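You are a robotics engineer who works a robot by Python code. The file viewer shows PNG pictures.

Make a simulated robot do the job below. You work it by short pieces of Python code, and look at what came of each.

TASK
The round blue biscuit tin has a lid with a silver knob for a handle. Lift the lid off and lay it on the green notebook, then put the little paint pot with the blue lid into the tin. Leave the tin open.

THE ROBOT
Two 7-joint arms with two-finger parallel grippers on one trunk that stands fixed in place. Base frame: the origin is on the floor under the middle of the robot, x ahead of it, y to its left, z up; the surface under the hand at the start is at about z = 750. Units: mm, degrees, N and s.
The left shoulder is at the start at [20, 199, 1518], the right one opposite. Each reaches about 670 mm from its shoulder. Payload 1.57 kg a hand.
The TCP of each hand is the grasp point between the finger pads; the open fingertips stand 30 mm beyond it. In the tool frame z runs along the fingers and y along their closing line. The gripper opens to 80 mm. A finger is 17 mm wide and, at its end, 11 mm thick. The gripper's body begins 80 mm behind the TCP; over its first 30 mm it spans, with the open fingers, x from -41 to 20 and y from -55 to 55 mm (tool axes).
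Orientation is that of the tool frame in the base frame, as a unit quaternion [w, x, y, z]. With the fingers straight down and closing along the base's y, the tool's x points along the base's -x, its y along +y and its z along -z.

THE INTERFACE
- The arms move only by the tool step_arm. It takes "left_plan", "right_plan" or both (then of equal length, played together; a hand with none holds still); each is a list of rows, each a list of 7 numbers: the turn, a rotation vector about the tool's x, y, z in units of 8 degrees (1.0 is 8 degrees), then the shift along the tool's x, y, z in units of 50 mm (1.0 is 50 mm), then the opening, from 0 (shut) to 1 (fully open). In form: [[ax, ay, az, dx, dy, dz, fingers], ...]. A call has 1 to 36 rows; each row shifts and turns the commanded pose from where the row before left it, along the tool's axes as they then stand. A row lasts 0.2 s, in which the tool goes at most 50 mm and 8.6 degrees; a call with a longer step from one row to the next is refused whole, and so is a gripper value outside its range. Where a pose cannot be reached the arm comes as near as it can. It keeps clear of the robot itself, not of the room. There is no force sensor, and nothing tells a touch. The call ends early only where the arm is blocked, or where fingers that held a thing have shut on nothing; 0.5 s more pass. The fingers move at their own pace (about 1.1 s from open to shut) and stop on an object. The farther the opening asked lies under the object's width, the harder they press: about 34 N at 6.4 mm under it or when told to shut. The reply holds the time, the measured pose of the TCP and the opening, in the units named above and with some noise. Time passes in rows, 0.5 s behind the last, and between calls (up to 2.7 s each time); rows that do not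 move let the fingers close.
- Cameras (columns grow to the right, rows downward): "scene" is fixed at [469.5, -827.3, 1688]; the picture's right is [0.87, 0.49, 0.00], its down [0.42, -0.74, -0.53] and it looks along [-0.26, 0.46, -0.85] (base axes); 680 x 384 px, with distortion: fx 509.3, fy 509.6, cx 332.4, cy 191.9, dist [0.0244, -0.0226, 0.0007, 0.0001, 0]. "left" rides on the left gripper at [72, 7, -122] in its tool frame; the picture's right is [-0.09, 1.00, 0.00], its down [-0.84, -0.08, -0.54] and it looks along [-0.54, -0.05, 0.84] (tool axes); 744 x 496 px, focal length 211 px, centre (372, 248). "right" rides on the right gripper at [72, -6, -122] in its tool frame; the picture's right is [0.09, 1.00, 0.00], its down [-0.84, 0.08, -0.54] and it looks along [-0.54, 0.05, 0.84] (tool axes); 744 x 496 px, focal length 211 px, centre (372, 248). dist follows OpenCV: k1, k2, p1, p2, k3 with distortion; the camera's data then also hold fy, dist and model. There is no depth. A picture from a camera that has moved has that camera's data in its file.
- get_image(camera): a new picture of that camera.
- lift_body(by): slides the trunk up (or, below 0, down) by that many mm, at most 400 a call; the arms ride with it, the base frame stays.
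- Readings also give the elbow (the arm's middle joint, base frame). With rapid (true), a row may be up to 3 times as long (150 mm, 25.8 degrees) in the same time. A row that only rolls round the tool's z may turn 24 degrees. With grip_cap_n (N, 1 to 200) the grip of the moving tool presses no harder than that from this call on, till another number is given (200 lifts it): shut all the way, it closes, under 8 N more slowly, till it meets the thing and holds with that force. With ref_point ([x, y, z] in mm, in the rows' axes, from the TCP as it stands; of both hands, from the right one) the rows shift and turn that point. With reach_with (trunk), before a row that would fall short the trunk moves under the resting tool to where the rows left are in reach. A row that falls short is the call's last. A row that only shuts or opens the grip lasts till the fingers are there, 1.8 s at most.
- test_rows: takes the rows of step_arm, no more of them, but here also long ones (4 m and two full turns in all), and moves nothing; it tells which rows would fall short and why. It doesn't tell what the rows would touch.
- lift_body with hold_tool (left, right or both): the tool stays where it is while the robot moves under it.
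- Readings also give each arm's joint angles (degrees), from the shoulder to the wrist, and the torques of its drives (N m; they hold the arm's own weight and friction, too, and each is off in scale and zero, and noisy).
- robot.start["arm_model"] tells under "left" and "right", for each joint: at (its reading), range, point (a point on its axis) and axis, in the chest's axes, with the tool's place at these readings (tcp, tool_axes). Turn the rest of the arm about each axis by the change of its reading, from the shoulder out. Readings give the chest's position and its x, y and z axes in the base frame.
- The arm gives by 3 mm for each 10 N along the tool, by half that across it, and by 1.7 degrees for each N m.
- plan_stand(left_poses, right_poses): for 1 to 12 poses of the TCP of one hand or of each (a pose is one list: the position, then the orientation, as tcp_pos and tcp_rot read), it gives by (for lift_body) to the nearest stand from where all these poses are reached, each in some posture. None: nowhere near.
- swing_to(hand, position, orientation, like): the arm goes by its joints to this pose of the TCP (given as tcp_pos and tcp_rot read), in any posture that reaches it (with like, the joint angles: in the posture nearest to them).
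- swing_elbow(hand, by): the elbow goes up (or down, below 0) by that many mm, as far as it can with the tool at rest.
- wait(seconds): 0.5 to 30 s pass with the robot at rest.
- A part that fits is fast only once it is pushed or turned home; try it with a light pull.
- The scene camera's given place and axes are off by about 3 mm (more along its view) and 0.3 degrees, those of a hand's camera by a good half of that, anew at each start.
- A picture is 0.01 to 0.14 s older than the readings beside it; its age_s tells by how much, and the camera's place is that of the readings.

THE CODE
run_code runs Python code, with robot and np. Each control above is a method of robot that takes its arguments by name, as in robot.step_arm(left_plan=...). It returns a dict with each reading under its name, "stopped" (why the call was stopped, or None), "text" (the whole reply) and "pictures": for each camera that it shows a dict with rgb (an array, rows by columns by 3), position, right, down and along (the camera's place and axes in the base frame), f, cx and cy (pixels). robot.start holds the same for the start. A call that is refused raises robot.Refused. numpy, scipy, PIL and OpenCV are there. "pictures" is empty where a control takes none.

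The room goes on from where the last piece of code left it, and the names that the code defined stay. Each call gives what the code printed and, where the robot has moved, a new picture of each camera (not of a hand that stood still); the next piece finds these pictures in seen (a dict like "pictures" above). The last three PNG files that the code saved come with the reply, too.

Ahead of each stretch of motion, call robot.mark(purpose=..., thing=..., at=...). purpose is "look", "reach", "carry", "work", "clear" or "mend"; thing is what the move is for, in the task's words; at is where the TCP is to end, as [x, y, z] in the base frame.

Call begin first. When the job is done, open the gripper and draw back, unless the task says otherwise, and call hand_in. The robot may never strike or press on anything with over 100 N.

Request:
begin()

```text
The code runs in /workdir/runs/start0.
t: 0.0
left_tcp_pos: [397.1, 295.5, 1235.1]
left_tcp_rot: [0.0, 0.0, 1.0, 0.0]
left_width: 80.0
left_joint angles: [62.3, 47.4, -61.5, 75.6, 70.4, -92.3, 23.2]
left_joint torques: [6.2, 2.93, 4.62, 1.26, 0.03, -0.01, -0.05]
left_elbow: [184.3, 360.7, 1446.4]
right_tcp_pos: [242.5, -250.8, 1150.0]
right_tcp_rot: [0.0, -0.001, 1.0, 0.0]
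right_width: 80.0
right_joint angles: [-0.2, 40.2, -15.4, 119.6, 39.6, -103.0, 30.5]
right_joint torques: [5.15, 3.4, 3.0, 2.52, 0.06, 0.03, 0.02]
right_elbow: [45.1, -351.2, 1331.2]
trunk travel left (down, up): [-893.0, 347.0]
chest position: [1.2, 0.3, 1518.7]
chest axes: [[1.0, 0.0, 0.0], [0.0, 1.0, 0.0], [0.0, 0.0, 1.0]]
at 0 s; pictures: scene, right, left
```

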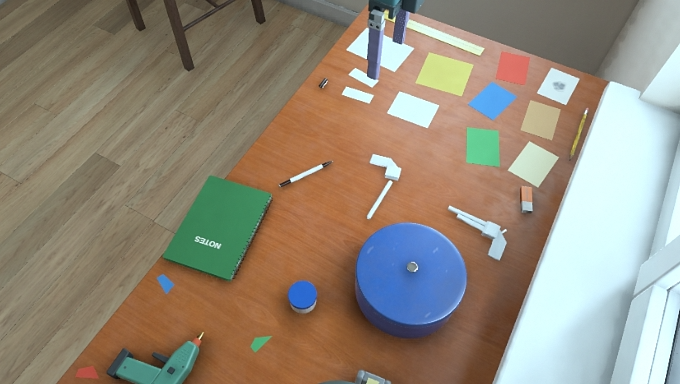

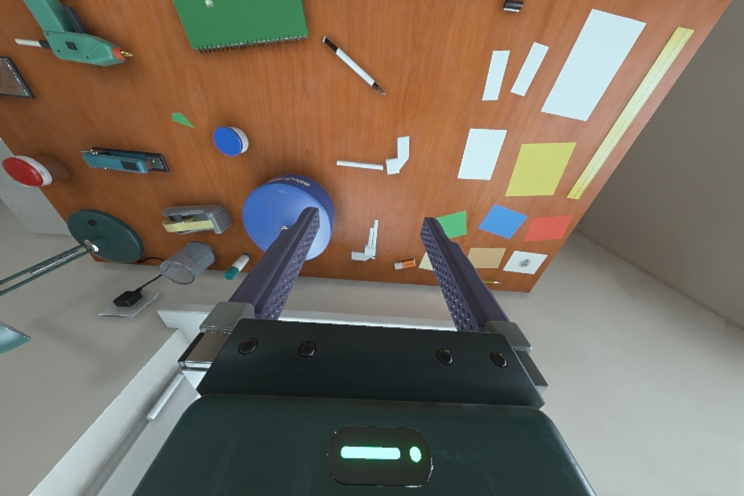

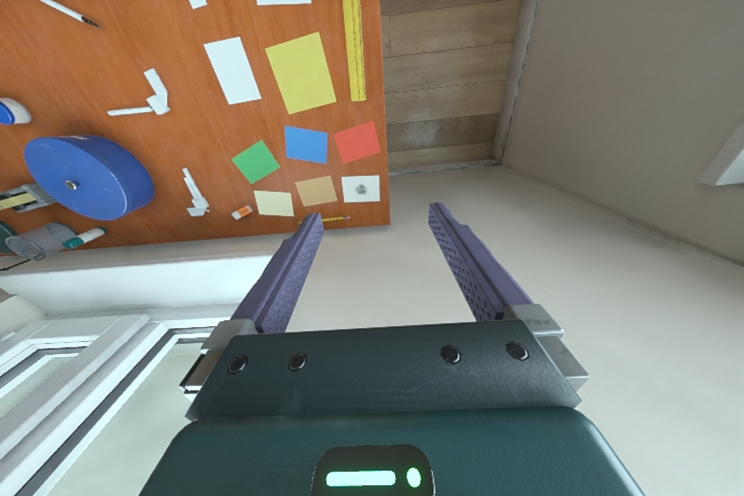

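```python
import numpy as np, cv2, json
from PIL import Image
S=robot.start
print(S.keys())
for k,p in S['pictures'].items():
    print(k,{a:(b if a!='rgb' else b.shape) for a,b in p.items()})
print(S['arm_model'])
def crop(p,x0,y0,x1,y1,s,name):
    im=Image.fromarray(np.asarray(p['rgb']).astype(np.uint8)).crop((x0,y0,x1,y1)).resize(((x1-x0)*s,(y1-y0)*s),Image.BICUBIC); im.save(name)
crop(S['pictures']['scene'],270,200,490,360,5,'a.png')
crop(S['pictures']['right'],190,100,370,280,5,'b.png')
crop(S['pictures']['left'],0,80,180,260,5,'c.png')
```

```text
dict_keys(['stopped', 'text', 't', 'left_tcp_pos', 'left_tcp_rot', 'left_width', 'left_joint angles', 'left_joint torques', 'left_elbow', 'right_tcp_pos', 'right_tcp_rot', 'right_width', 'right_joint angles', 'right_joint torques', 'right_elbow', 'trunk travel left (down, up)', 'chest position', 'chest axes', 'pictures', 'arm_model'])
scene {'position': array([ 469.5, -827.3, 1688. ]), 'right': array([0.87 , 0.493, 0.   ]), 'down': array([ 0.4169, -0.7358, -0.5337]), 'along': array([-0.2631,  0.4643, -0.8457]), 'f': 509.3, 'cx': 332.4, 'cy': 191.9, 'fy': 509.6, 'dist': array([ 0.0244, -0.0226,  0.0007,  0.0001,  0.    ]), 'model': 'radial', 'age_s': 0.03, 'rgb': (384, 680, 3)}
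right {'position': array([ 169.6, -257.7, 1273.3]), 'right': array([-9.130e-02,  9.959e-01, -5.000e-04]), 'down': array([0.8375, 0.077 , 0.5411]), 'along': array([ 0.5389,  0.049 , -0.8409]), 'f': 210.7, 'cx': 372.0, 'cy': 248.0, 'age_s': 0.036, 'rgb': (496, 744, 3)}
left {'position': array([ 324.7,  301.7, 1357.9]), 'right': array([ 0.091 ,  0.9959, -0.0015]), 'down': array([ 0.8377, -0.0758,  0.5409]), 'along': array([ 0.5385, -0.0505, -0.8411]), 'f': 210.7, 'cx': 372.0, 'cy': 248.0, 'age_s': 0.038, 'rgb': (496, 744, 3)}
{'left': {'at': [62.32, 47.41, -61.48, 75.6, 70.42, -92.31, 23.16], 'range': [[-66.0, 170.0], [-23.0, 147.0], [-147.0, 147.0], [2.0, 144.0], [-164.0, 164.0], [-115.0, 115.0], [-172.0, 172.0]], 'point': [[20.0, 137.8, 0.0], [20.0, 198.9, 0.0], [63.0, 251.8, -22.6], [184.2, 359.5, -72.0], [259.1, 354.2, -77.9], [397.1, 295.2, -71.9], [397.1, 295.2, -126.9]], 'axis': [[0.0, -1.0, 0.0], [0.4645, 0.0, 0.8856], [-0.5993, -0.7362, 0.3144], [-0.0969, -0.3231, -0.9414], [-0.9187, 0.393, -0.0403], [-0.3933, -0.9194, 0.0], [0.0, 0.0, 1.0]], 'slides': [False, False, False, False, False, False, False], 'tcp': [397.1, 295.2, -281.9], 'tool_axes': [[-1.0, 0.0, 0.0], [0.0, 1.0, 0.0], [0.0, 0.0, -1.0]]}, 'right': {'at': [-0.23, 40.2, -15.42, 119.59, 39.57, -103.01, 30.49], 'range': [[-66.0, 170.0], [-23.0, 147.0], [-147.0, 147.0], [2.0, 144.0], [-164.0, 164.0], [-115.0, 115.0], [-172.0, 172.0]], 'point': [[20.0, -137.8, 0.0], [20.0, -198.9, 0.0], [19.8, -245.3, -54.8], [44.5, -348.0, -187.3], [116.2, -325.1, -191.1], [242.2, -250.7, -157.4], [242.2, -250.8, -212.4]], 'axis': [[0.0, -1.0, 0.0], [-1.0, 0.0, 0.0039], [-0.003, -0.6454, -0.7638], [0.2683, -0.7363, 0.6211], [0.8392, 0.4953, 0.2247], [0.5082, -0.8613, 0.0006], [0.0, -0.0007, -1.0]], 'slides': [False, False, False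, False, False, False, False], 'tcp': [242.2, -250.9, -367.4], 'tool_axes': [[-1.0, -0.0009, 0.0], [-0.0009, 1.0, -0.0007], [0.0, -0.0007, -1.0]]}}
at 0 s; pictures: a.png, b.png, c.png
```

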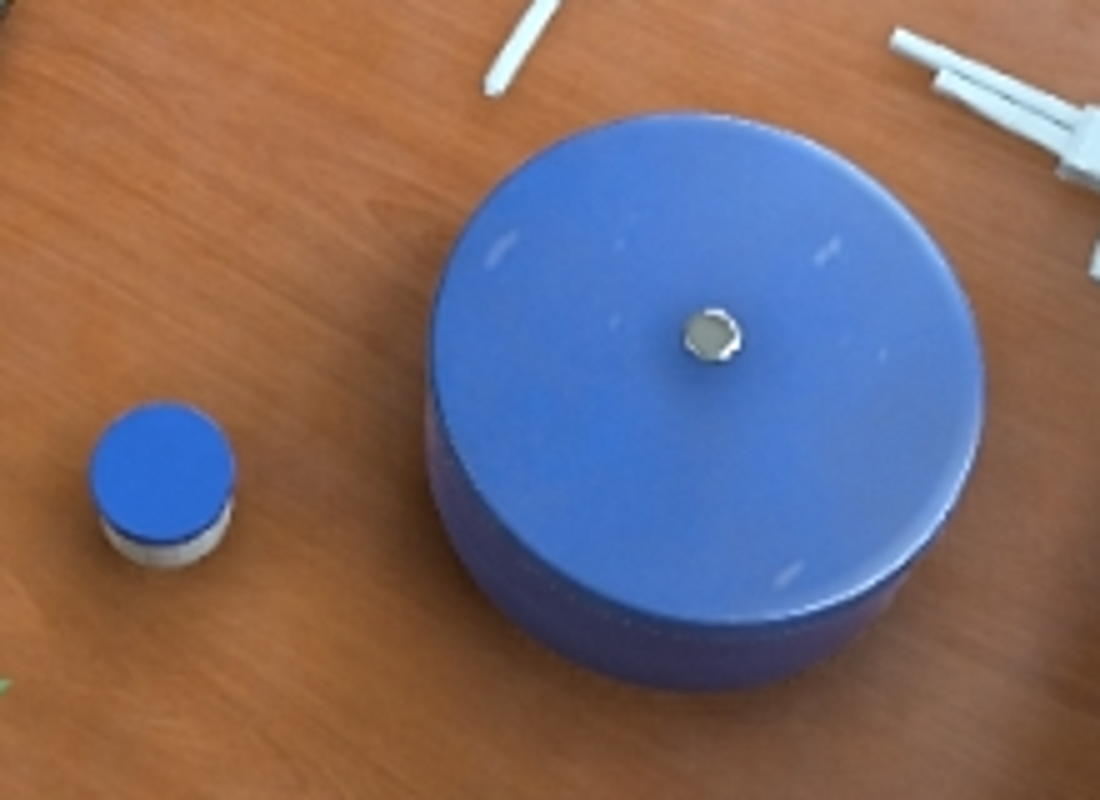

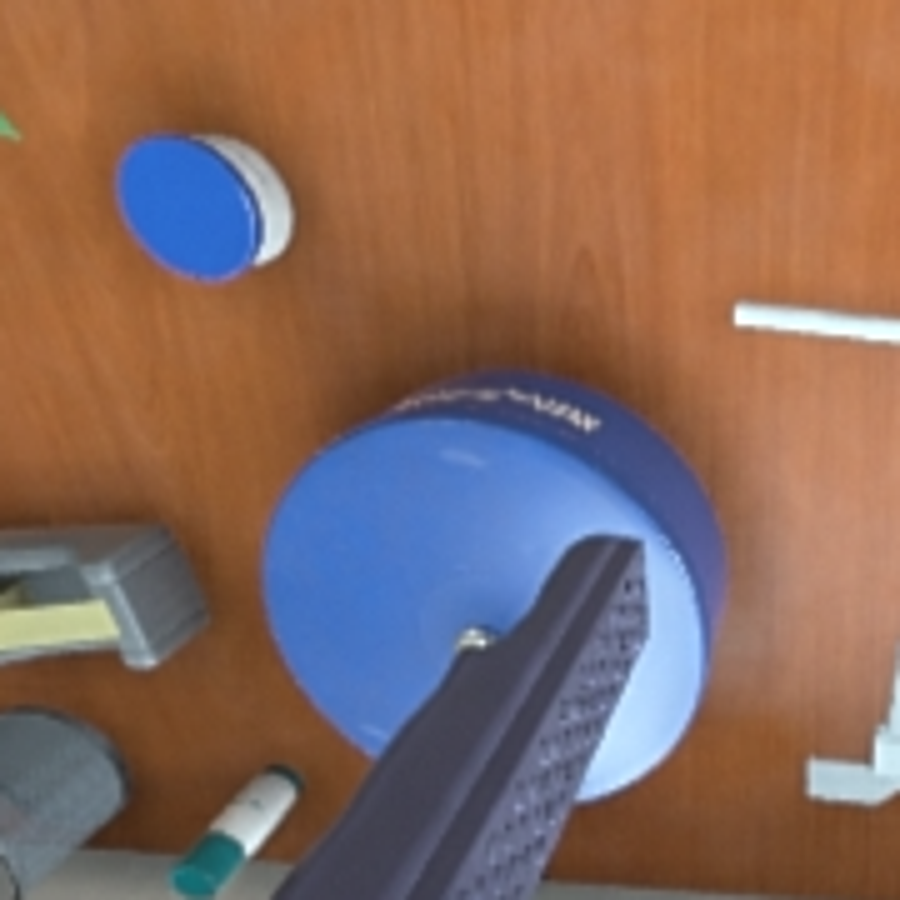

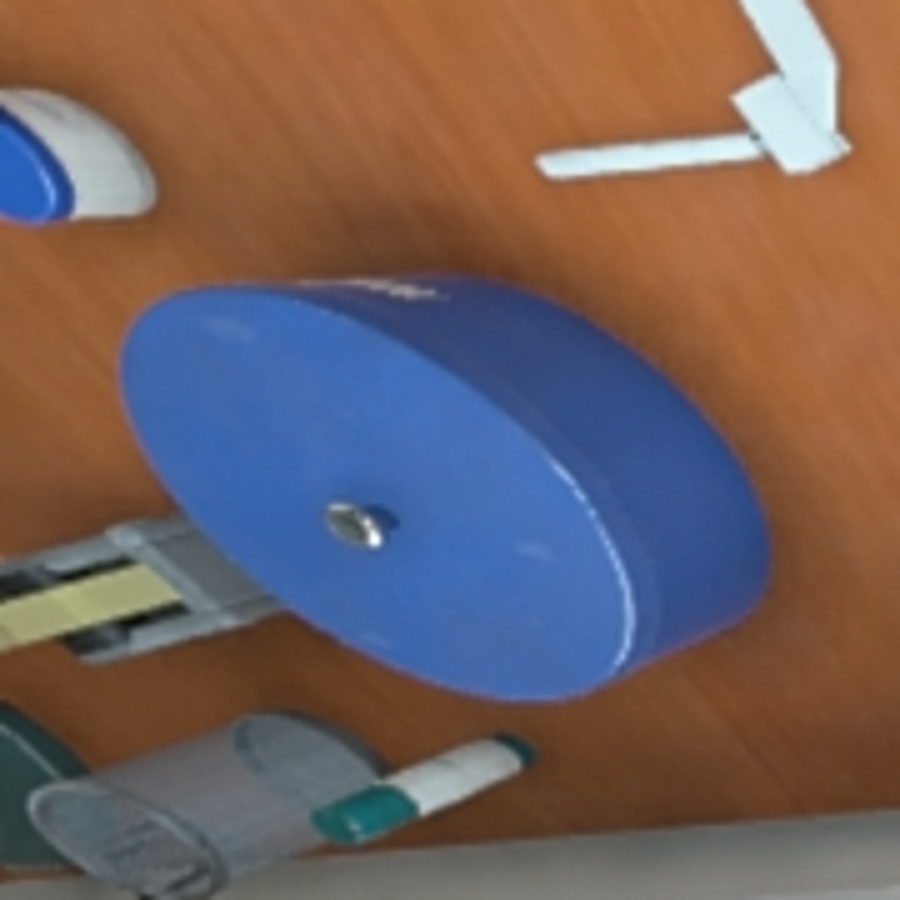

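```python
def ray(p,u,v):
    if 'dist' in p:
        K=np.array([[p['f'],0,p['cx']],[0,p['fy'],p['cy']],[0,0,1]])
        x,y=cv2.undistortPoints(np.array([[[u,v]]],float),K,np.array(p['dist'],float))[0,0]
    else:
        x=(u-p['cx'])/p['f']; y=(v-p['cy'])/p['f']
    d=x*np.array(p['right'])+y*np.array(p['down'])+np.array(p['along'])
    return np.array(p['position'],float), d/np.linalg.norm(d)
def proj(p,P):
    P=np.atleast_2d(P)-np.array(p['position'])
    c=np.stack([P@np.array(p['right']),P@np.array(p['down']),P@np.array(p['along'])],1)
    if 'dist' in p:
        K=np.array([[p['f'],0,p['cx']],[0,p['fy'],p['cy']],[0,0,1]])
        return cv2.projectPoints(c,np.zeros(3),np.zeros(3),K,np.array(p['dist'],float))[0][:,0]
    return np.stack([p['cx']+p['f']*c[:,0]/c[:,2],p['cy']+p['f']*c[:,1]/c[:,2]],1)
def onz(p,u,v,z):
    o,d=ray(p,u,v); return o+d*(z-o[2])/d[2]
def tri(obs):
    A=np.zeros((3,3));b=np.zeros(3)
    rs=[ray(*o) for o in obs]
    for o,d in rs:
        M=np.eye(3)-np.outer(d,d);A+=M;b+=M@o
    X=np.linalg.solve(A,b)
    return X.round(1),[round(float(np.linalg.norm(np.cross(X-o,d))),1) for o,d in rs]
sc,ri,le=[S['pictures'][k] for k in('scene','right','left')]
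def cc(x0,y0,s,u,v): return (x0+u/s-.5,y0+v/s-.5)
print('knob',tri([(sc,*cc(270,200,5,712,335)),(le,*cc(0,80,5,353,526))]))
print('knob',tri([(sc,*cc(270,200,5,712,335)),(le,*cc(0,80,5,353,526)),(ri,*cc(190,100,5,476,645))]))
print('pot',tri([(sc,*cc(270,200,5,163,472)),(ri,*cc(190,100,5,186,208))]))
print('stick tip',tri([(sc,*cc(270,200,5,493,93)),(ri,*cc(190,100,5,737,314)),(le,*cc(0,80,5,540,166))]))
for q in [(209,176),(272,194),(231,280),(163,258)]:
    print(onz(sc,*q,750).round(),onz(sc,*q,760).round())
for q in [(192,50),(307,36)]:
    print(onz(ri,*q,750).round(),onz(ri,*q,760).round())
crop(sc,150,160,290,300,6,'a.png')
crop(ri,160,0,340,80,6,'b.png')
crop(sc,380,30,620,200,4,'c.png')
```

```text
knob (array([ 406.6, -434.6,  850.8]), [2.7, 2.7])
knob (array([ 406.6, -434.2,  850.6]), [2.6, 2.7, 0.5])
pot (array([ 248.5, -554.3,  783.6]), [1.3, 1.3])
stick tip (array([ 272.3, -332.4,  754.7]), [4.2, 2.7, 5.6])
[ -81. -411.  750.] [ -75. -415.  760.]
[  66. -382.  750.] [  71. -386.  760.]
[ 105. -588.  750.] [ 109. -590.  760.]
[ -41. -616.  750.] [ -36. -619.  760.]
[ 104. -597.  750.] [ 105. -590.  760.]
[  65. -385.  750.] [  67. -382.  760.]
at 0 s; pictures: a.png, b.png, c.png
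```

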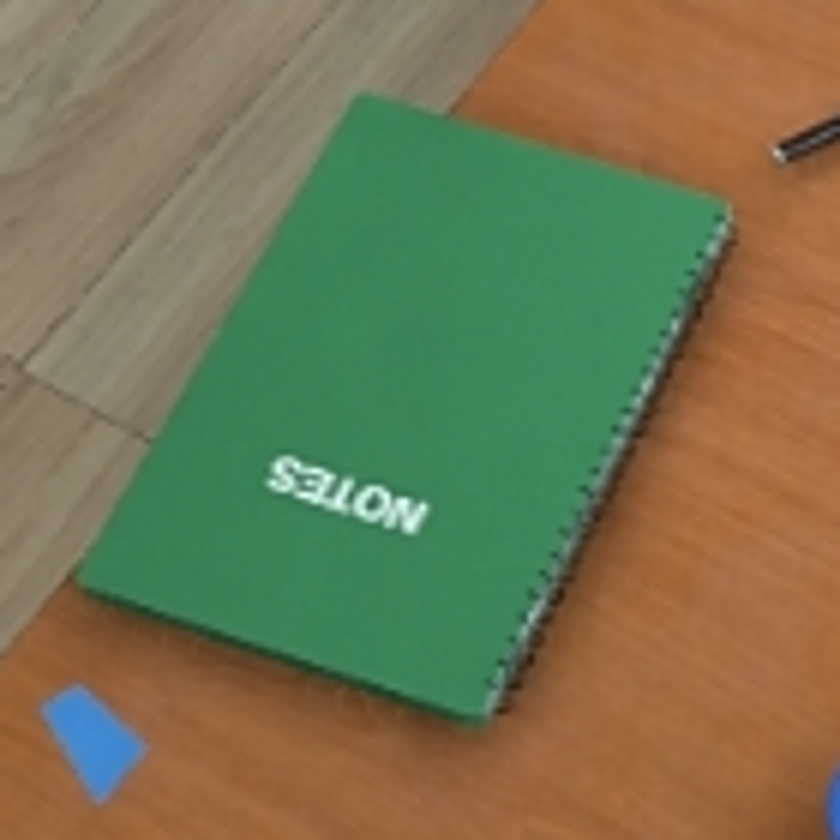

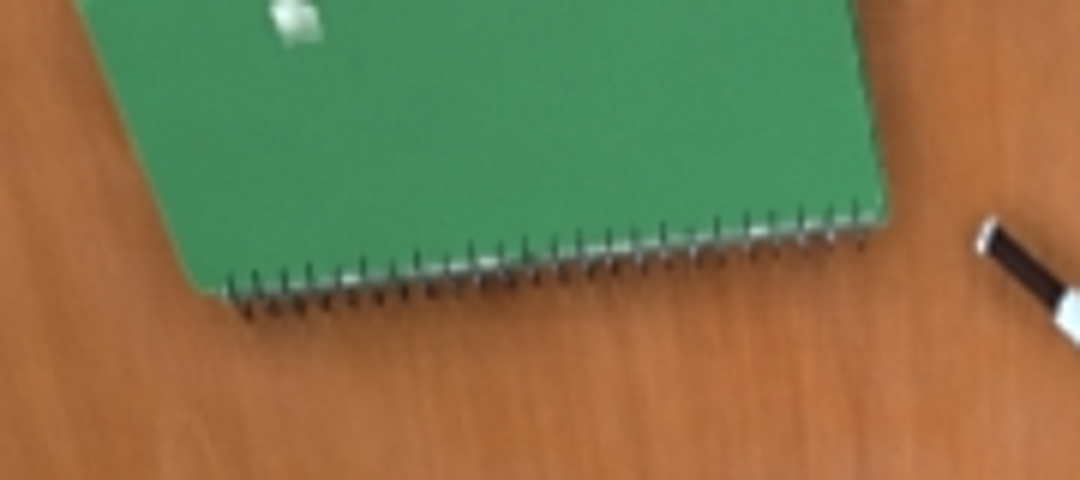

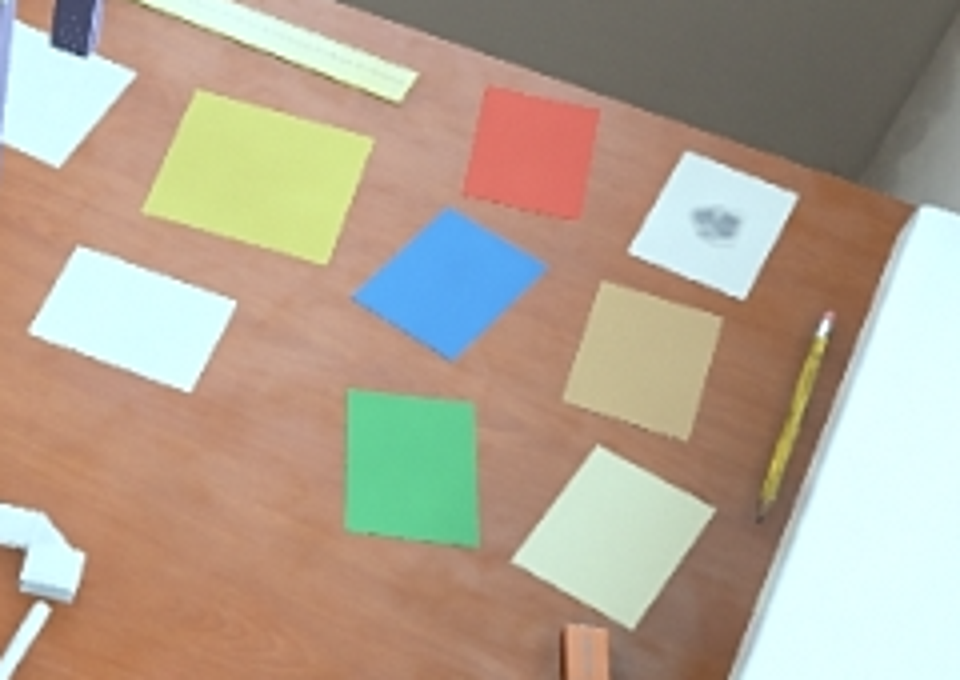

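```python
crop(ri,420,120,600,290,5,'a.png')
crop(le,200,20,400,230,5,'b.png')
print(proj(sc,[[0,0,750],[0,0,1000],[0,0,0]]))
for z in (825,830,835,840):
    print(z,[onz(sc,*cc(270,200,5,*q),z).round() for q in [(433,350),(984,385),(690,113),(725,625)]])
print([onz(sc,*cc(270,200,5,*q),784).round() for q in [(90,472),(235,470),(163,402),(163,541)]])
print([onz(sc,*cc(270,200,5,*q),850).round() for q in [(684,335),(742,335),(712,308),(712,362)]])
print([onz(sc,*q,750).round() for q in [(57,383),(225,178),(365,10)]])
q=[0,0,1,0]
print(robot.plan_stand(right_poses=[[407,-434,865]+q,[407,-434,960]+q,[20,-503,800]+q,[20,-503,900]+q,[248,-554,785]+q,[407,-434,790]+q]))
```

```text
[[332.16527048  72.78133753]
 [332.12408274 -13.14538833]
 [332.2405927  217.29586452]]
825 [array([ 321., -478.,  825.]), array([ 501., -391.,  825.]), array([ 361., -342.,  825.]), array([ 456., -518.,  825.])]
830 [array([ 322., -480.,  830.]), array([ 501., -394.,  830.]), array([ 362., -345.,  830.]), array([ 456., -520.,  830.])]
835 [array([ 323., -482.,  835.]), array([ 501., -396.,  835.]), array([ 362., -348.,  835.]), array([ 456., -522.,  835.])]
840 [array([ 324., -484.,  840.]), array([ 500., -399.,  840.]), array([ 363., -350.,  840.]), array([ 457., -523.,  840.])]
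[array([ 226., -567.,  784.]), array([ 273., -540.,  784.]), array([ 235., -530.,  784.]), array([ 264., -577.,  784.])]
[array([ 400., -439.,  850.]), array([ 418., -429.,  850.]), array([ 405., -424.,  850.]), array([ 413., -443.,  850.])]
[array([ -47., -894.,  750.]), array([ -47., -398.,  750.]), array([-40., 257., 750.])]
{'stopped': None, 'text': 'by: None', 'by': None, 'pictures': {}}
at 0 s; pictures: scene, a.png, b.png
```

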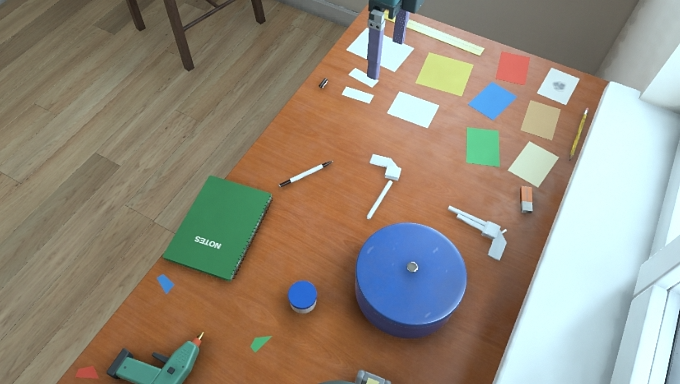

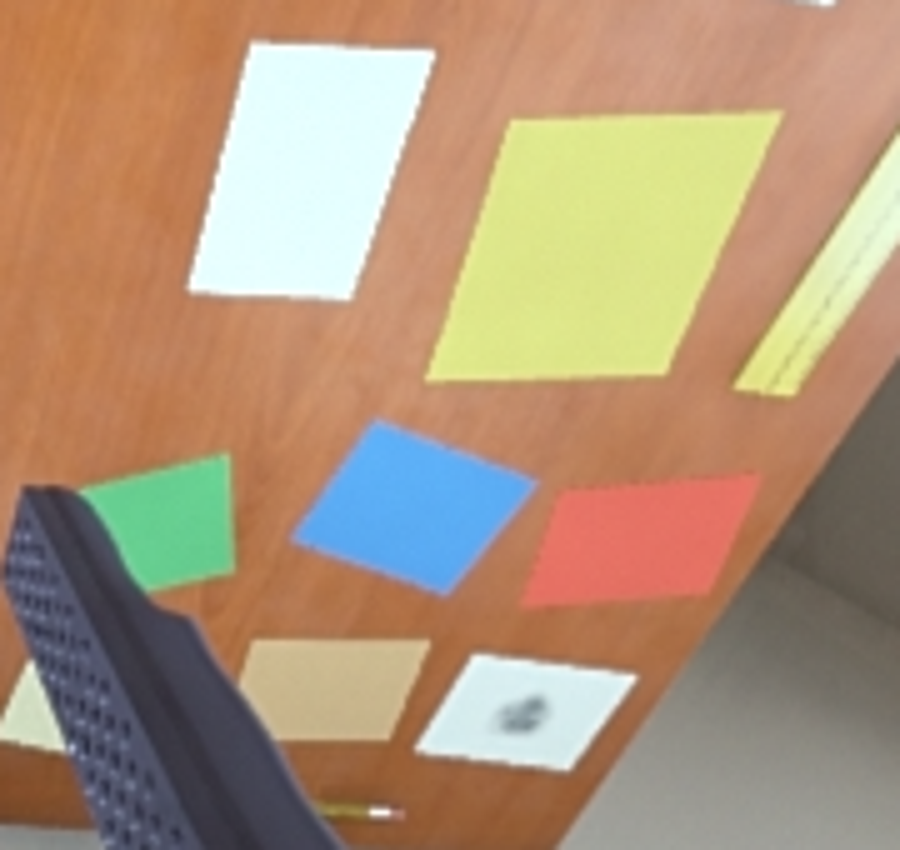

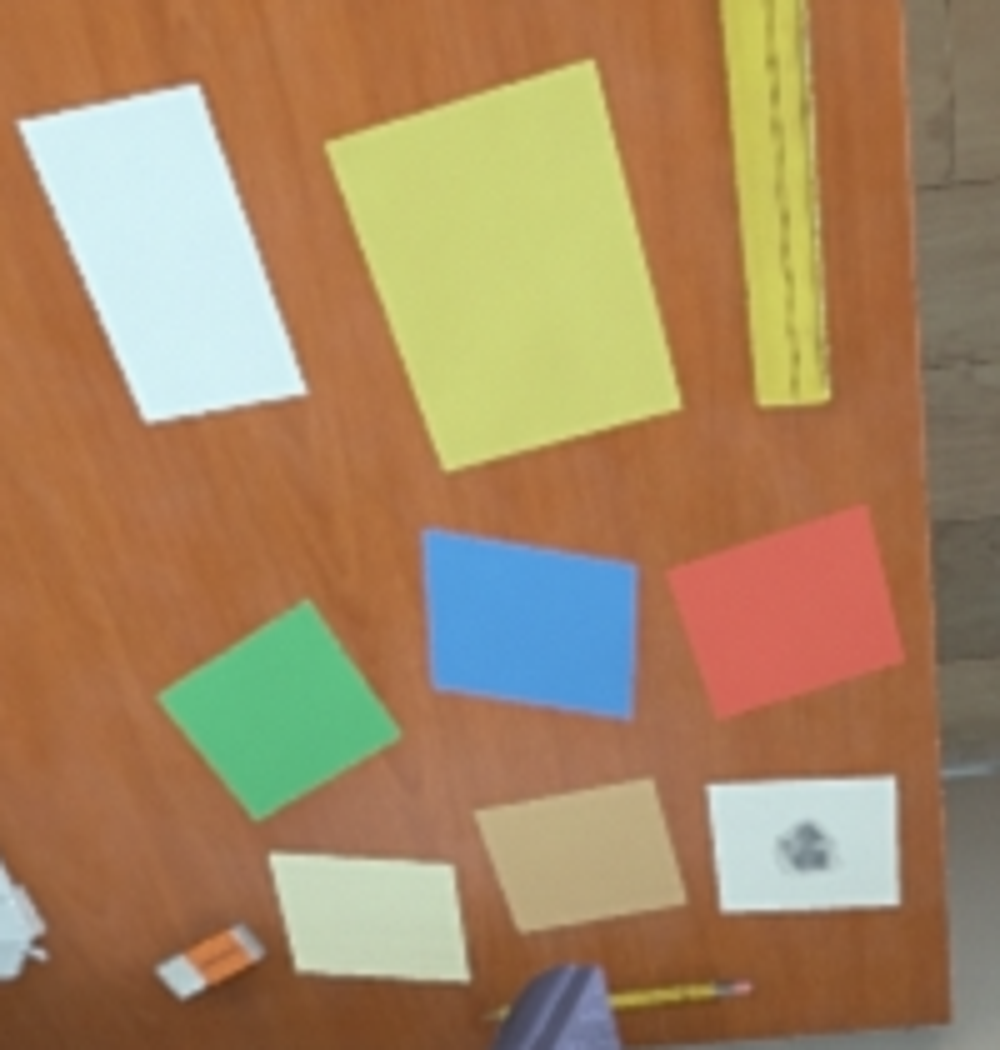

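```python
from scipy.spatial.transform import Rotation as Rot
pts=[((29,331),(251,41),(18,122)),((78,246),(436,50),(198,84)),((237,301),(353,300),(307,392)),((191,392),(188,291),(146,423)),
((142,211),(511,121),(326,144)),((197,90),(783,111),(594,59)),((374,140),(668,374),(682,407)),((327,264),(426,381),(446,472)),
((352,297),(378,419),(423,528)),((449,208),(538,483),(638,566)),((548,267),(445,597),(632,720)),((454,361),(292,541),(433,688))]
for a,b,c in pts:
    print(tri([(sc,*cc(380,30,4,*a)),(ri,*cc(420,120,5,*b)),(le,*cc(200,20,5,*c))]),tri([(ri,*cc(420,120,5,*b)),(le,*cc(200,20,5,*c))]))
R0=Rot.from_quat([0,1,0,0])
def ori(yaw): return Rot.from_euler('z',yaw,degrees=True)*R0
def wq(R):
    x,y,z,w=R.as_quat(); return [float(w),float(x),float(y),float(z)]
for yaw in (0,-45,-90,45):
    q=wq(ori(yaw))
    print(yaw,[robot.plan_stand(right_poses=[p+q])['by'] for p in ([407,-434,865],[407,-434,960],[20,-503,820],[20,-503,900],[248,-554,785],[407,-434,790])])
```

```text
(array([175.5, -45. , 747. ]), [3.4, 2.7, 5.6]) (array([174.4, -44.4, 750.6]), [3.8, 3.8])
(array([170.9,  35.6, 745.5]), [4.0, 3.8, 5.6]) (array([170.3,  36.6, 750.8]), [3.8, 3.8])
(array([276.9,  41.2, 746.3]), [3.2, 4.6, 5.2]) (array([276.1,  42.2, 751.2]), [4.2, 4.2])
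(array([281.2, -39.9, 746.6]), [2.7, 3.3, 4.8]) (array([280.1, -39. , 750.5]), [3.5, 3.5])
(array([194. ,  81.9, 745.7]), [3.4, 4.2, 5.7]) (array([193.5,  82.6, 750.3]), [4.4, 4.4])
(array([179. , 202. , 744.3]), [4.2, 4.5, 6.2]) (array([178.5, 202.2, 749.8]), [4.5, 4.5])
(array([298.6, 216.5, 743.9]), [4.0, 5.1, 5.2]) (array([297.7, 216.6, 750. ]), [4.1, 4.1])
(array([313.6,  96.3, 745.3]), [2.2, 4.0, 4.8]) (array([312.8,  96.8, 748.5]), [4.0, 4.0])
(array([336. ,  78.4, 746.1]), [3.3, 3.7, 5.0]) (array([334.4,  79. , 750.8]), [3.6, 3.6])
(array([362.6, 181.4, 743.6]), [2.8, 4.8, 5.1]) (array([361.5, 181.6, 748. ]), [4.4, 4.4])
(array([434.9, 162.2, 744.6]), [2.3, 5.3, 4.4]) (array([434.5, 162.8, 747.8]), [4.6, 4.6])
(array([408.9,  59.8, 746.3]), [2.4, 3.8, 4.4]) (array([407.4,  60.4, 750.1]), [3.6, 3.6])
0 [None, None, -300.0, -200.0, -500.0, None]
-45 [None, None, -300.0, -200.0, -500.0, None]
-90 [None, None, -300.0, -200.0, -500.0, None]
45 [None, None, -300.0, -200.0, -500.0, None]
at 0 s; pictures: scene
```

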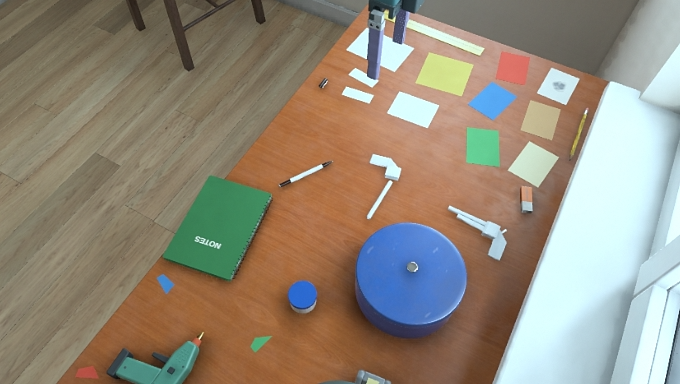

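```python
from scipy.optimize import least_squares
def ori(yaw,tilt=0): return Rot.from_euler('z',yaw,degrees=True)*Rot.from_euler('y',-tilt,degrees=True)*R0
def tcp_for(tip,R,d=30): return np.array(tip,float)-R.apply([0,0,d])
M=S['arm_model']['right']
def fk(q):
    R=Rot.identity(); t=np.zeros(3); pts=[]
    for i in range(7):
        a=np.array(M['axis'][i]);a/=np.linalg.norm(a);p=np.array(M['point'][i])
        pts.append(R.apply(p)+t)
        r=Rot.from_rotvec(a*np.radians(q[i]-M['at'][i]))
        t=R.apply(p-r.apply(p))+t; R=R*r
    return R.apply(M['tcp'])+t, R*Rot.from_matrix(np.array(M['tool_axes']).T), pts
for e in (2,10,20,30,40,50,60):
    q=list(M['at']);q[3]=e; P=fk(q)[2]; print(e,np.linalg.norm(P[5]-P[1]).round())
for th in (12,15,18,20,25):
    poses=[(tcp_for([407,-434,836],ori(-31,th)),ori(-31,th)),(tcp_for([20,-503,782],ori(-70,th)),ori(-70,th)),(tcp_for([248,-554,758],ori(-50,th)),ori(-50,th)),(tcp_for([400,-430,760],ori(-31,th)),ori(-31,th))]
    print(th,robot.plan_stand(right_poses=[list(map(float,p))+wq(R) for p,R in poses])['by'],[[round(float(np.linalg.norm(p-R.apply([0,0,210])-[21,-199,h]))) for p,R in poses] for h in (1218,1180)])
# rim fit
obs=[(sc,[cc(270,200,5,*q) for q in [(433,350),(984,385),(690,113),(725,625),(500,185),(880,190),(905,555),(520,535)]]),
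(ri,[cc(190,100,5,*q) for q in [(263,575),(440,417),(300,470),(600,470),(707,650),(600,797),(320,705)]]),
(le,[cc(0,80,5,*q) for q in [(120,360),(220,288),(450,380),(590,505),(635,620),(530,700),(330,640),(190,515)]])]
def res(x,obs): return [np.linalg.norm(onz(p,*q,x[2])[:2]-x[:2])-x[3] for p,qs in obs for q in qs]
r=least_squares(res,[407,-434,830,98],args=(obs,));print(r.x,np.round(r.fun,1))
```

```text
2 461.0
10 463.0
20 462.0
30 458.0
40 450.0
50 439.0
60 425.0
12 -500.0 [[428, 327, 435, 453], [417, 305, 416, 435]]
15 -500.0 [[418, 320, 426, 444], [406, 297, 407, 426]]
18 -500.0 [[408, 314, 418, 435], [395, 291, 398, 416]]
20 -500.0 [[402, 311, 413, 430], [388, 286, 393, 411]]
25 -400.0 [[387, 304, 402, 418], [373, 278, 381, 398]]
[ 407.27423405 -433.937065    835.42187671   99.30094442] [-2.3  1.2 -2.2  1.4 -2.7 -2.9 -0.1 -1.7 -0.8 -0.9 -0.7  0.5  2.   2.1
 -1.4  3.7  4.2 -0.6  2.1 -0.  -3.9  2.7  0.4]
at 0 s; pictures: scene
```

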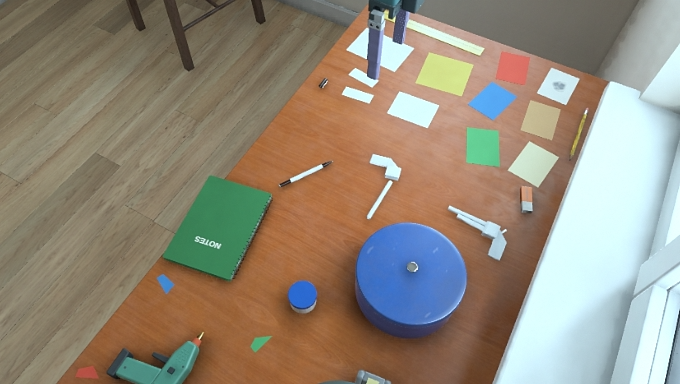

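```python
from scipy.spatial.transform import Slerp
def pose(r):
    w,x,y,z=r['right_tcp_rot']; return np.array(r['right_tcp_pos'],float),Rot.from_quat([x,y,z,w])
def rows_from(p,R,seq):
    out=[]
    for p2,R2,g in seq:
        out.append([float(v) for v in list(np.degrees((R.inv()*R2).as_rotvec())/8)+list(R.inv().apply(np.array(p2)-p)/50)+[g]])
        p,R=np.array(p2,float),R2
    return out
p0,Rs=pose(S)
for th in (12,16,20):
  for dz in (300,350):
    W=[([407,-434,900],-31),([407,-434,838],-31),([407,-434,910],-31),([20,-503,880],-70),([20,-503,785],-70),([20,-503,850],-70),([248,-554,840],-50),([248,-554,760],-50),([248,-554,880],-50),([400,-430,880],-31),([400,-430,762],-31)]
    seq=[(tcp_for(np.array(t)+[0,0,dz],ori(y,th)),ori(y,th),1) for t,y in W]
    print(th,dz,robot.test_rows(right_plan=rows_from(p0,Rs,seq))['text'])
```

```text
12 300 every row is in reach
12 350 every row is in reach
16 300 every row is in reach
16 350 every row is in reach
20 300 every row is in reach
20 350 every row is in reach
at 0 s; pictures: scene
```

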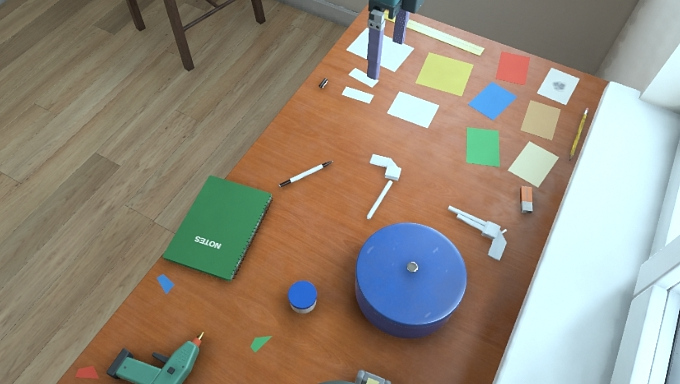

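```python
from scipy.interpolate import CubicSpline
cur=dict(p=p0,R=Rs,g=1.0)
def ease(n):
    t=np.arange(1,n+1)/n
    return 0.5*t+0.5*(3*t**2-2*t**3)
def line(p,R,g=None,v=35,w=6,nmin=2):
    p=np.array(p,float); g=cur['g'] if g is None else g
    d=np.linalg.norm(p-cur['p']); a=np.degrees((cur['R'].inv()*R).magnitude())
    n=int(max(nmin,np.ceil(1.25*d/v),np.ceil(1.25*a/w)))
    sl=Slerp([0,1],Rot.concatenate([cur['R'],R]))
    return [(cur['p']+(p-cur['p'])*s,sl(min(s,1)),g) for s in ease(n)]
def show(r):
    print({k:r[k] for k in ('stopped','t','right_tcp_pos','right_tcp_rot','right_width','right_joint angles','right_joint torques','right_elbow','chest position','left_tcp_pos')})
def run(seq,**kw):
    global last
    rows=rows_from(cur['p'],cur['R'],seq)
    last=robot.step_arm(right_plan=rows,**kw)
    cur.update(p=np.array(seq[-1][0]),R=seq[-1][1],g=seq[-1][2])
    show(last); p,R=pose(last)
    print('err',(p-cur['p']).round(1),np.degrees((R*cur['R'].inv()).as_rotvec()).round(2))
    return last
Rk=ori(-31,15)
robot.mark(purpose='reach',thing='silver knob of the tin lid',at=[float(v) for v in tcp_for([407,-434,839],Rk)])
run(line(tcp_for([407,-434,1180],Rk),Rk,g=0.6))
r1=robot.lift_body(by=-210); show(r1)
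```

```text
{'stopped': None, 't': 2.2, 'right_tcp_pos': [398.0, -429.4, 1209.5], 'right_tcp_rot': [0.124, 0.266, 0.955, -0.033], 'right_width': 47.9, 'right_joint angles': [31.9, 42.9, -7.8, 71.9, 35.6, -89.7, 23.4], 'right_joint torques': [9.65, 4.53, 2.9, 2.8, -0.07, 0.21, 0.05], 'right_elbow': [136.8, -357.2, 1379.1], 'chest position': [1.2, 0.3, 1518.7], 'left_tcp_pos': [397.0, 295.6, 1235.0]}
err [-2.3  0.6  0.5] [ 0.27  0.13 -0.11]
{'stopped': None, 't': 5.4, 'right_tcp_pos': [397.6, -429.9, 1000.3], 'right_tcp_rot': [0.125, 0.265, 0.956, -0.033], 'right_width': 47.9, 'right_joint angles': [31.7, 42.8, -7.6, 72.4, 35.4, -89.9, 23.6], 'right_joint torques': [9.1, 4.68, 3.2, 2.51, -0.03, 0.28, 0.05], 'right_elbow': [133.1, -360.4, 1171.3], 'chest position': [-0.0, 1.1, 1308.9], 'left_tcp_pos': [396.3, 295.3, 1026.6]}
at 5 s; pictures: scene, right, left
```

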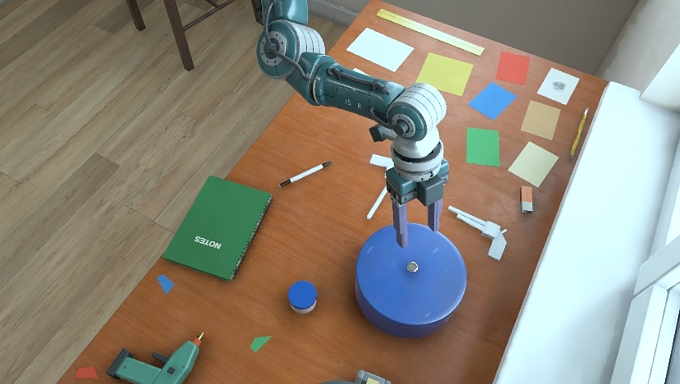

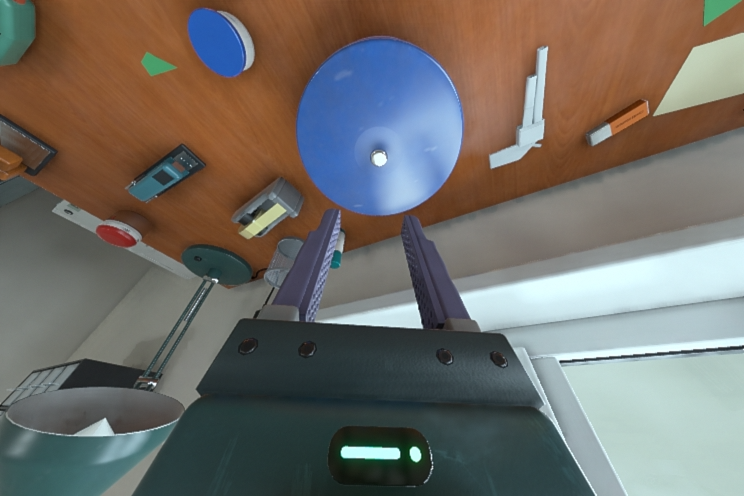

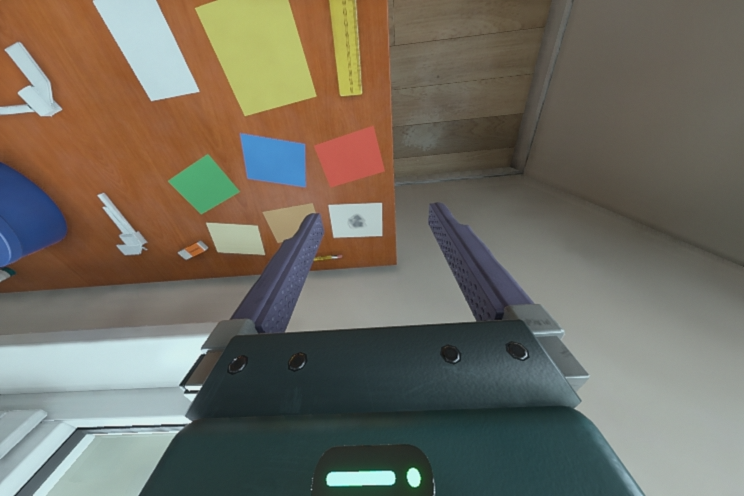

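```python
V1=dict(seen)
print('lamp rim',tri([(ri,31,338),(V1['right'],184,408)]))
print('knob',tri([(V1['right'],378.5,157.5),(sc,*cc(270,200,5,712,335))]))
r2=robot.lift_body(by=-90); show(r2)
V2={'right':robot.get_image(camera='right')['pictures']['right'],'scene':robot.get_image(camera='scene')['pictures']['scene']}
crop(V2['right'],320,140,440,240,8,'a.png')
crop(V1['right'],340,120,420,200,10,'b.png')
crop(V2['scene'],370,200,460,300,10,'c.png')
```

```text
lamp rim (array([ 509.4, -756.7, 1074.5]), [0.7, 0.7])
knob (array([ 409.4, -433.5,  849.6]), [0.4, 0.4])
{'stopped': None, 't': 7.1, 'right_tcp_pos': [397.2, -429.2, 910.0], 'right_tcp_rot': [0.125, 0.265, 0.955, -0.033], 'right_width': 47.9, 'right_joint angles': [31.8, 43.0, -7.8, 72.5, 35.5, -89.9, 23.8], 'right_joint torques': [9.45, 4.73, 3.01, 2.4, -0.01, 0.28, 0.0], 'right_elbow': [134.9, -359.3, 1079.5], 'chest position': [1.0, -0.6, 1216.7], 'left_tcp_pos': [397.8, 294.2, 937.1]}
at 7 s; pictures: scene, right, left, a.png, b.png, c.png
```

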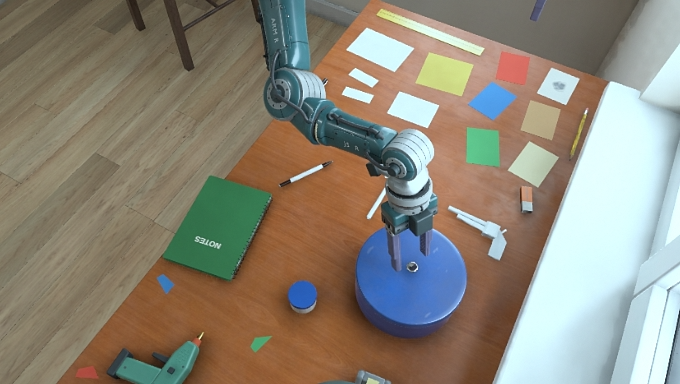

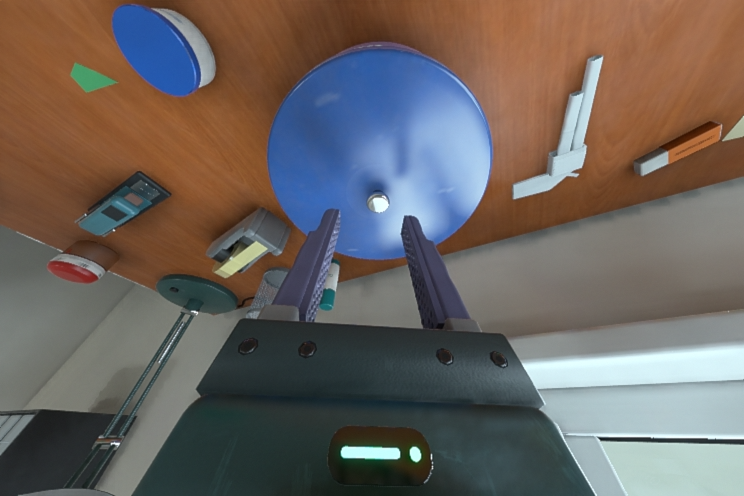

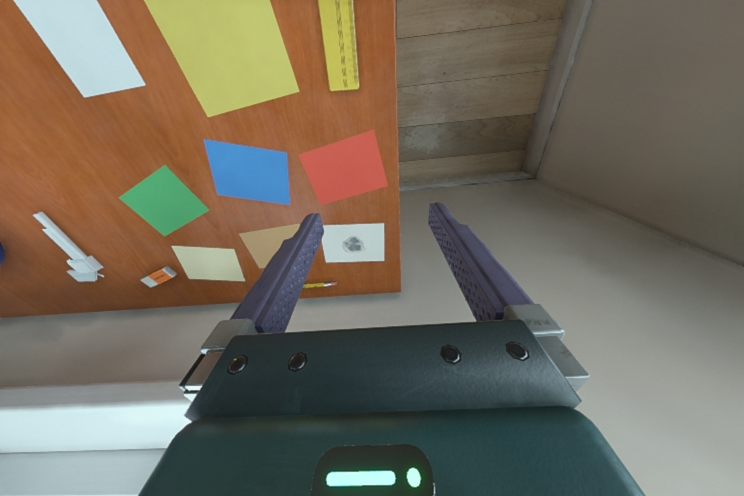

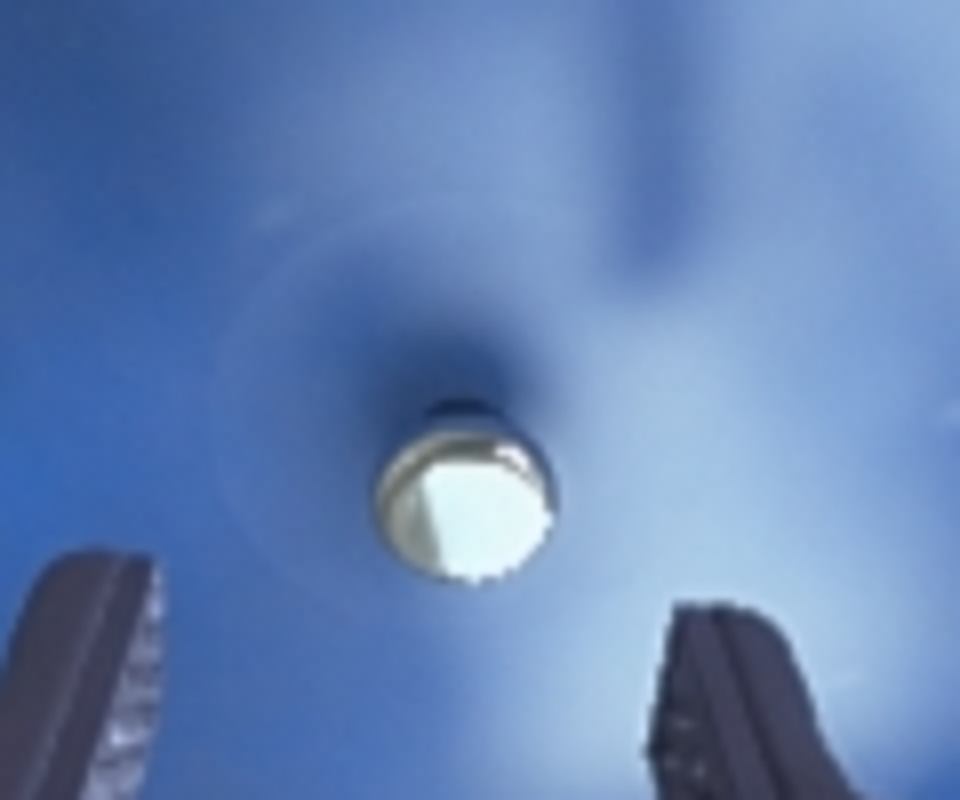

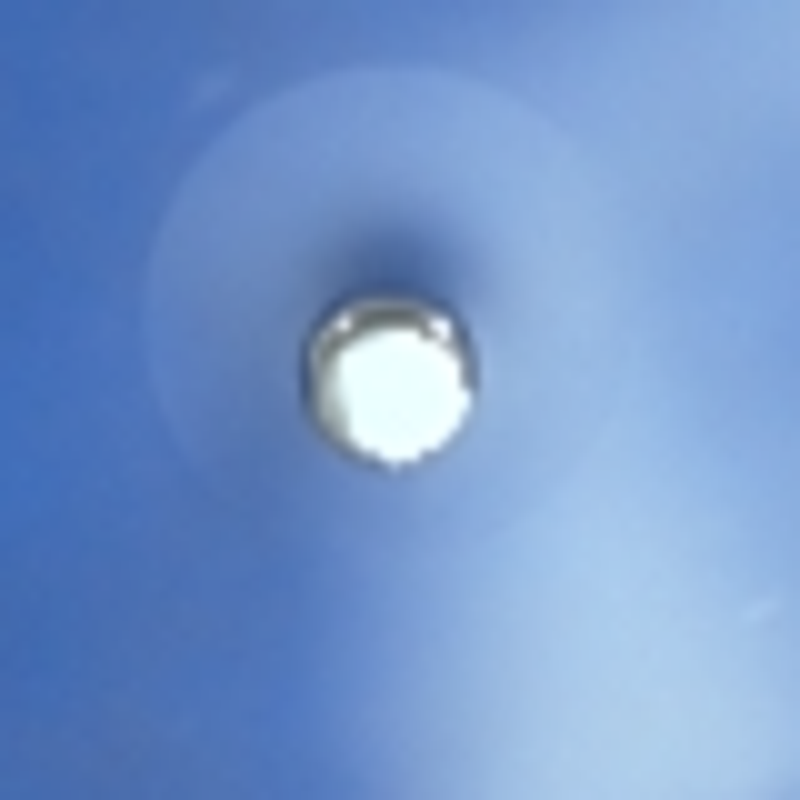

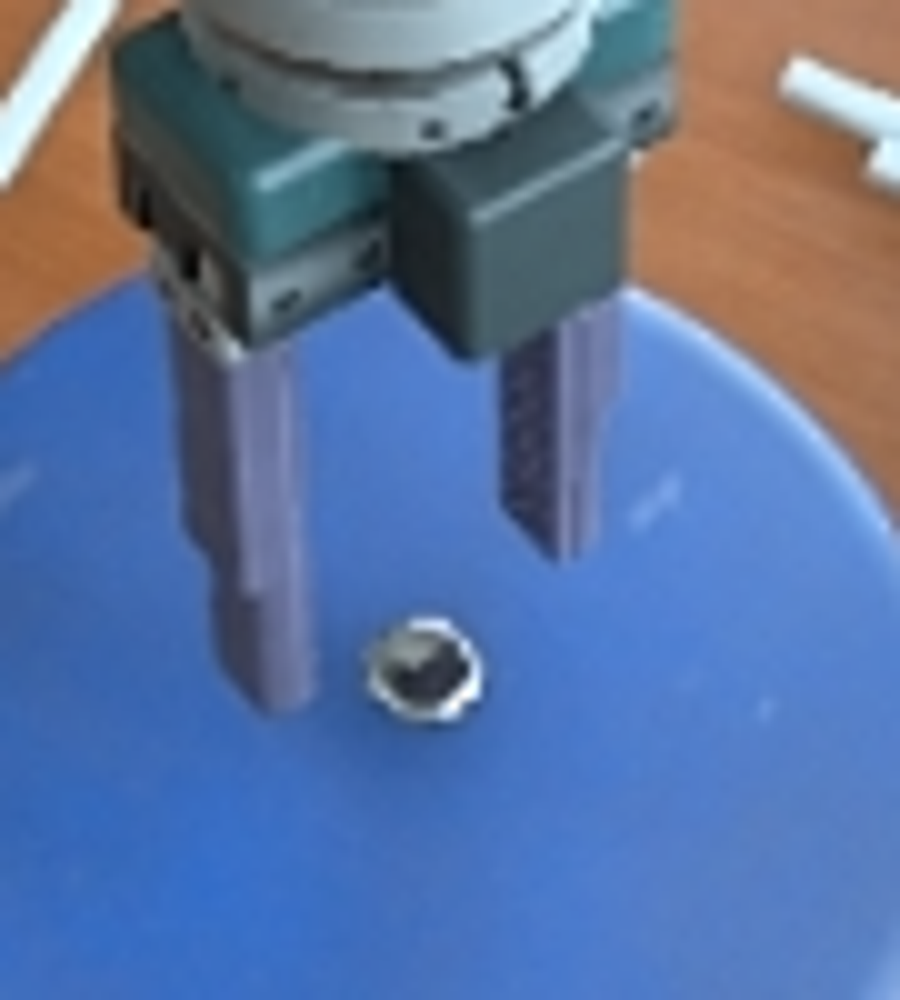

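```python
a=(V2['right'],*cc(320,140,8,465,513)); b=(V1['right'],*cc(340,120,10,390,388)); c=(V2['scene'],*cc(370,200,10,424,667))
print(tri([a,b]),tri([a,c]),tri([a,b,c]))
p,R=pose(r2)
tips=[p+R.apply([x,y,30]) for y in(-24,24) for x in(8.5,-8.5)]
print('tips hand',((proj(V2['right'],tips)+.5-[320,140])*8).round())
print('tips scene',((proj(V2['scene'],tips)+.5-[370,200])*10).round())
print('dia',np.linalg.norm(onz(V2['right'],*cc(320,140,8,373,505),847)-onz(V2['right'],*cc(320,140,8,558,505),847)))
print(p+R.apply([0,0,30]))
crop(V2['right'],260,30,500,270,4,'a.png')
crop(V1['right'],280,25,480,225,5,'b.png')
im=Image.new('RGB',(1000,1400))
im.paste(Image.fromarray(V2['right']['rgb']).crop((100,0,225,100)).resize((1000,800),Image.BICUBIC),(0,0))
im.paste(Image.fromarray(V1['right']['rgb']).crop((160,5,285,80)).resize((1000,600),Image.BICUBIC),(0,800)); im.save('c.png')
```

```text
(array([ 409.2, -432.3,  853.6]), [0.7, 0.7]) (array([ 409.9, -433.1,  851.4]), [1.3, 1.3]) (array([ 409.8, -433.2,  851.5]), [1.3, 0.1, 1.2])
tips hand [[184. 538.]
 [181. 697.]
 [682. 583.]
 [652. 737.]]
tips scene [[278. 609.]
 [334. 675.]
 [507. 485.]
 [565. 549.]]
dia 21.411447170685868
[ 403.84468389 -433.08242219  881.00388002]
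at 7 s; pictures: a.png, b.png, c.png
```

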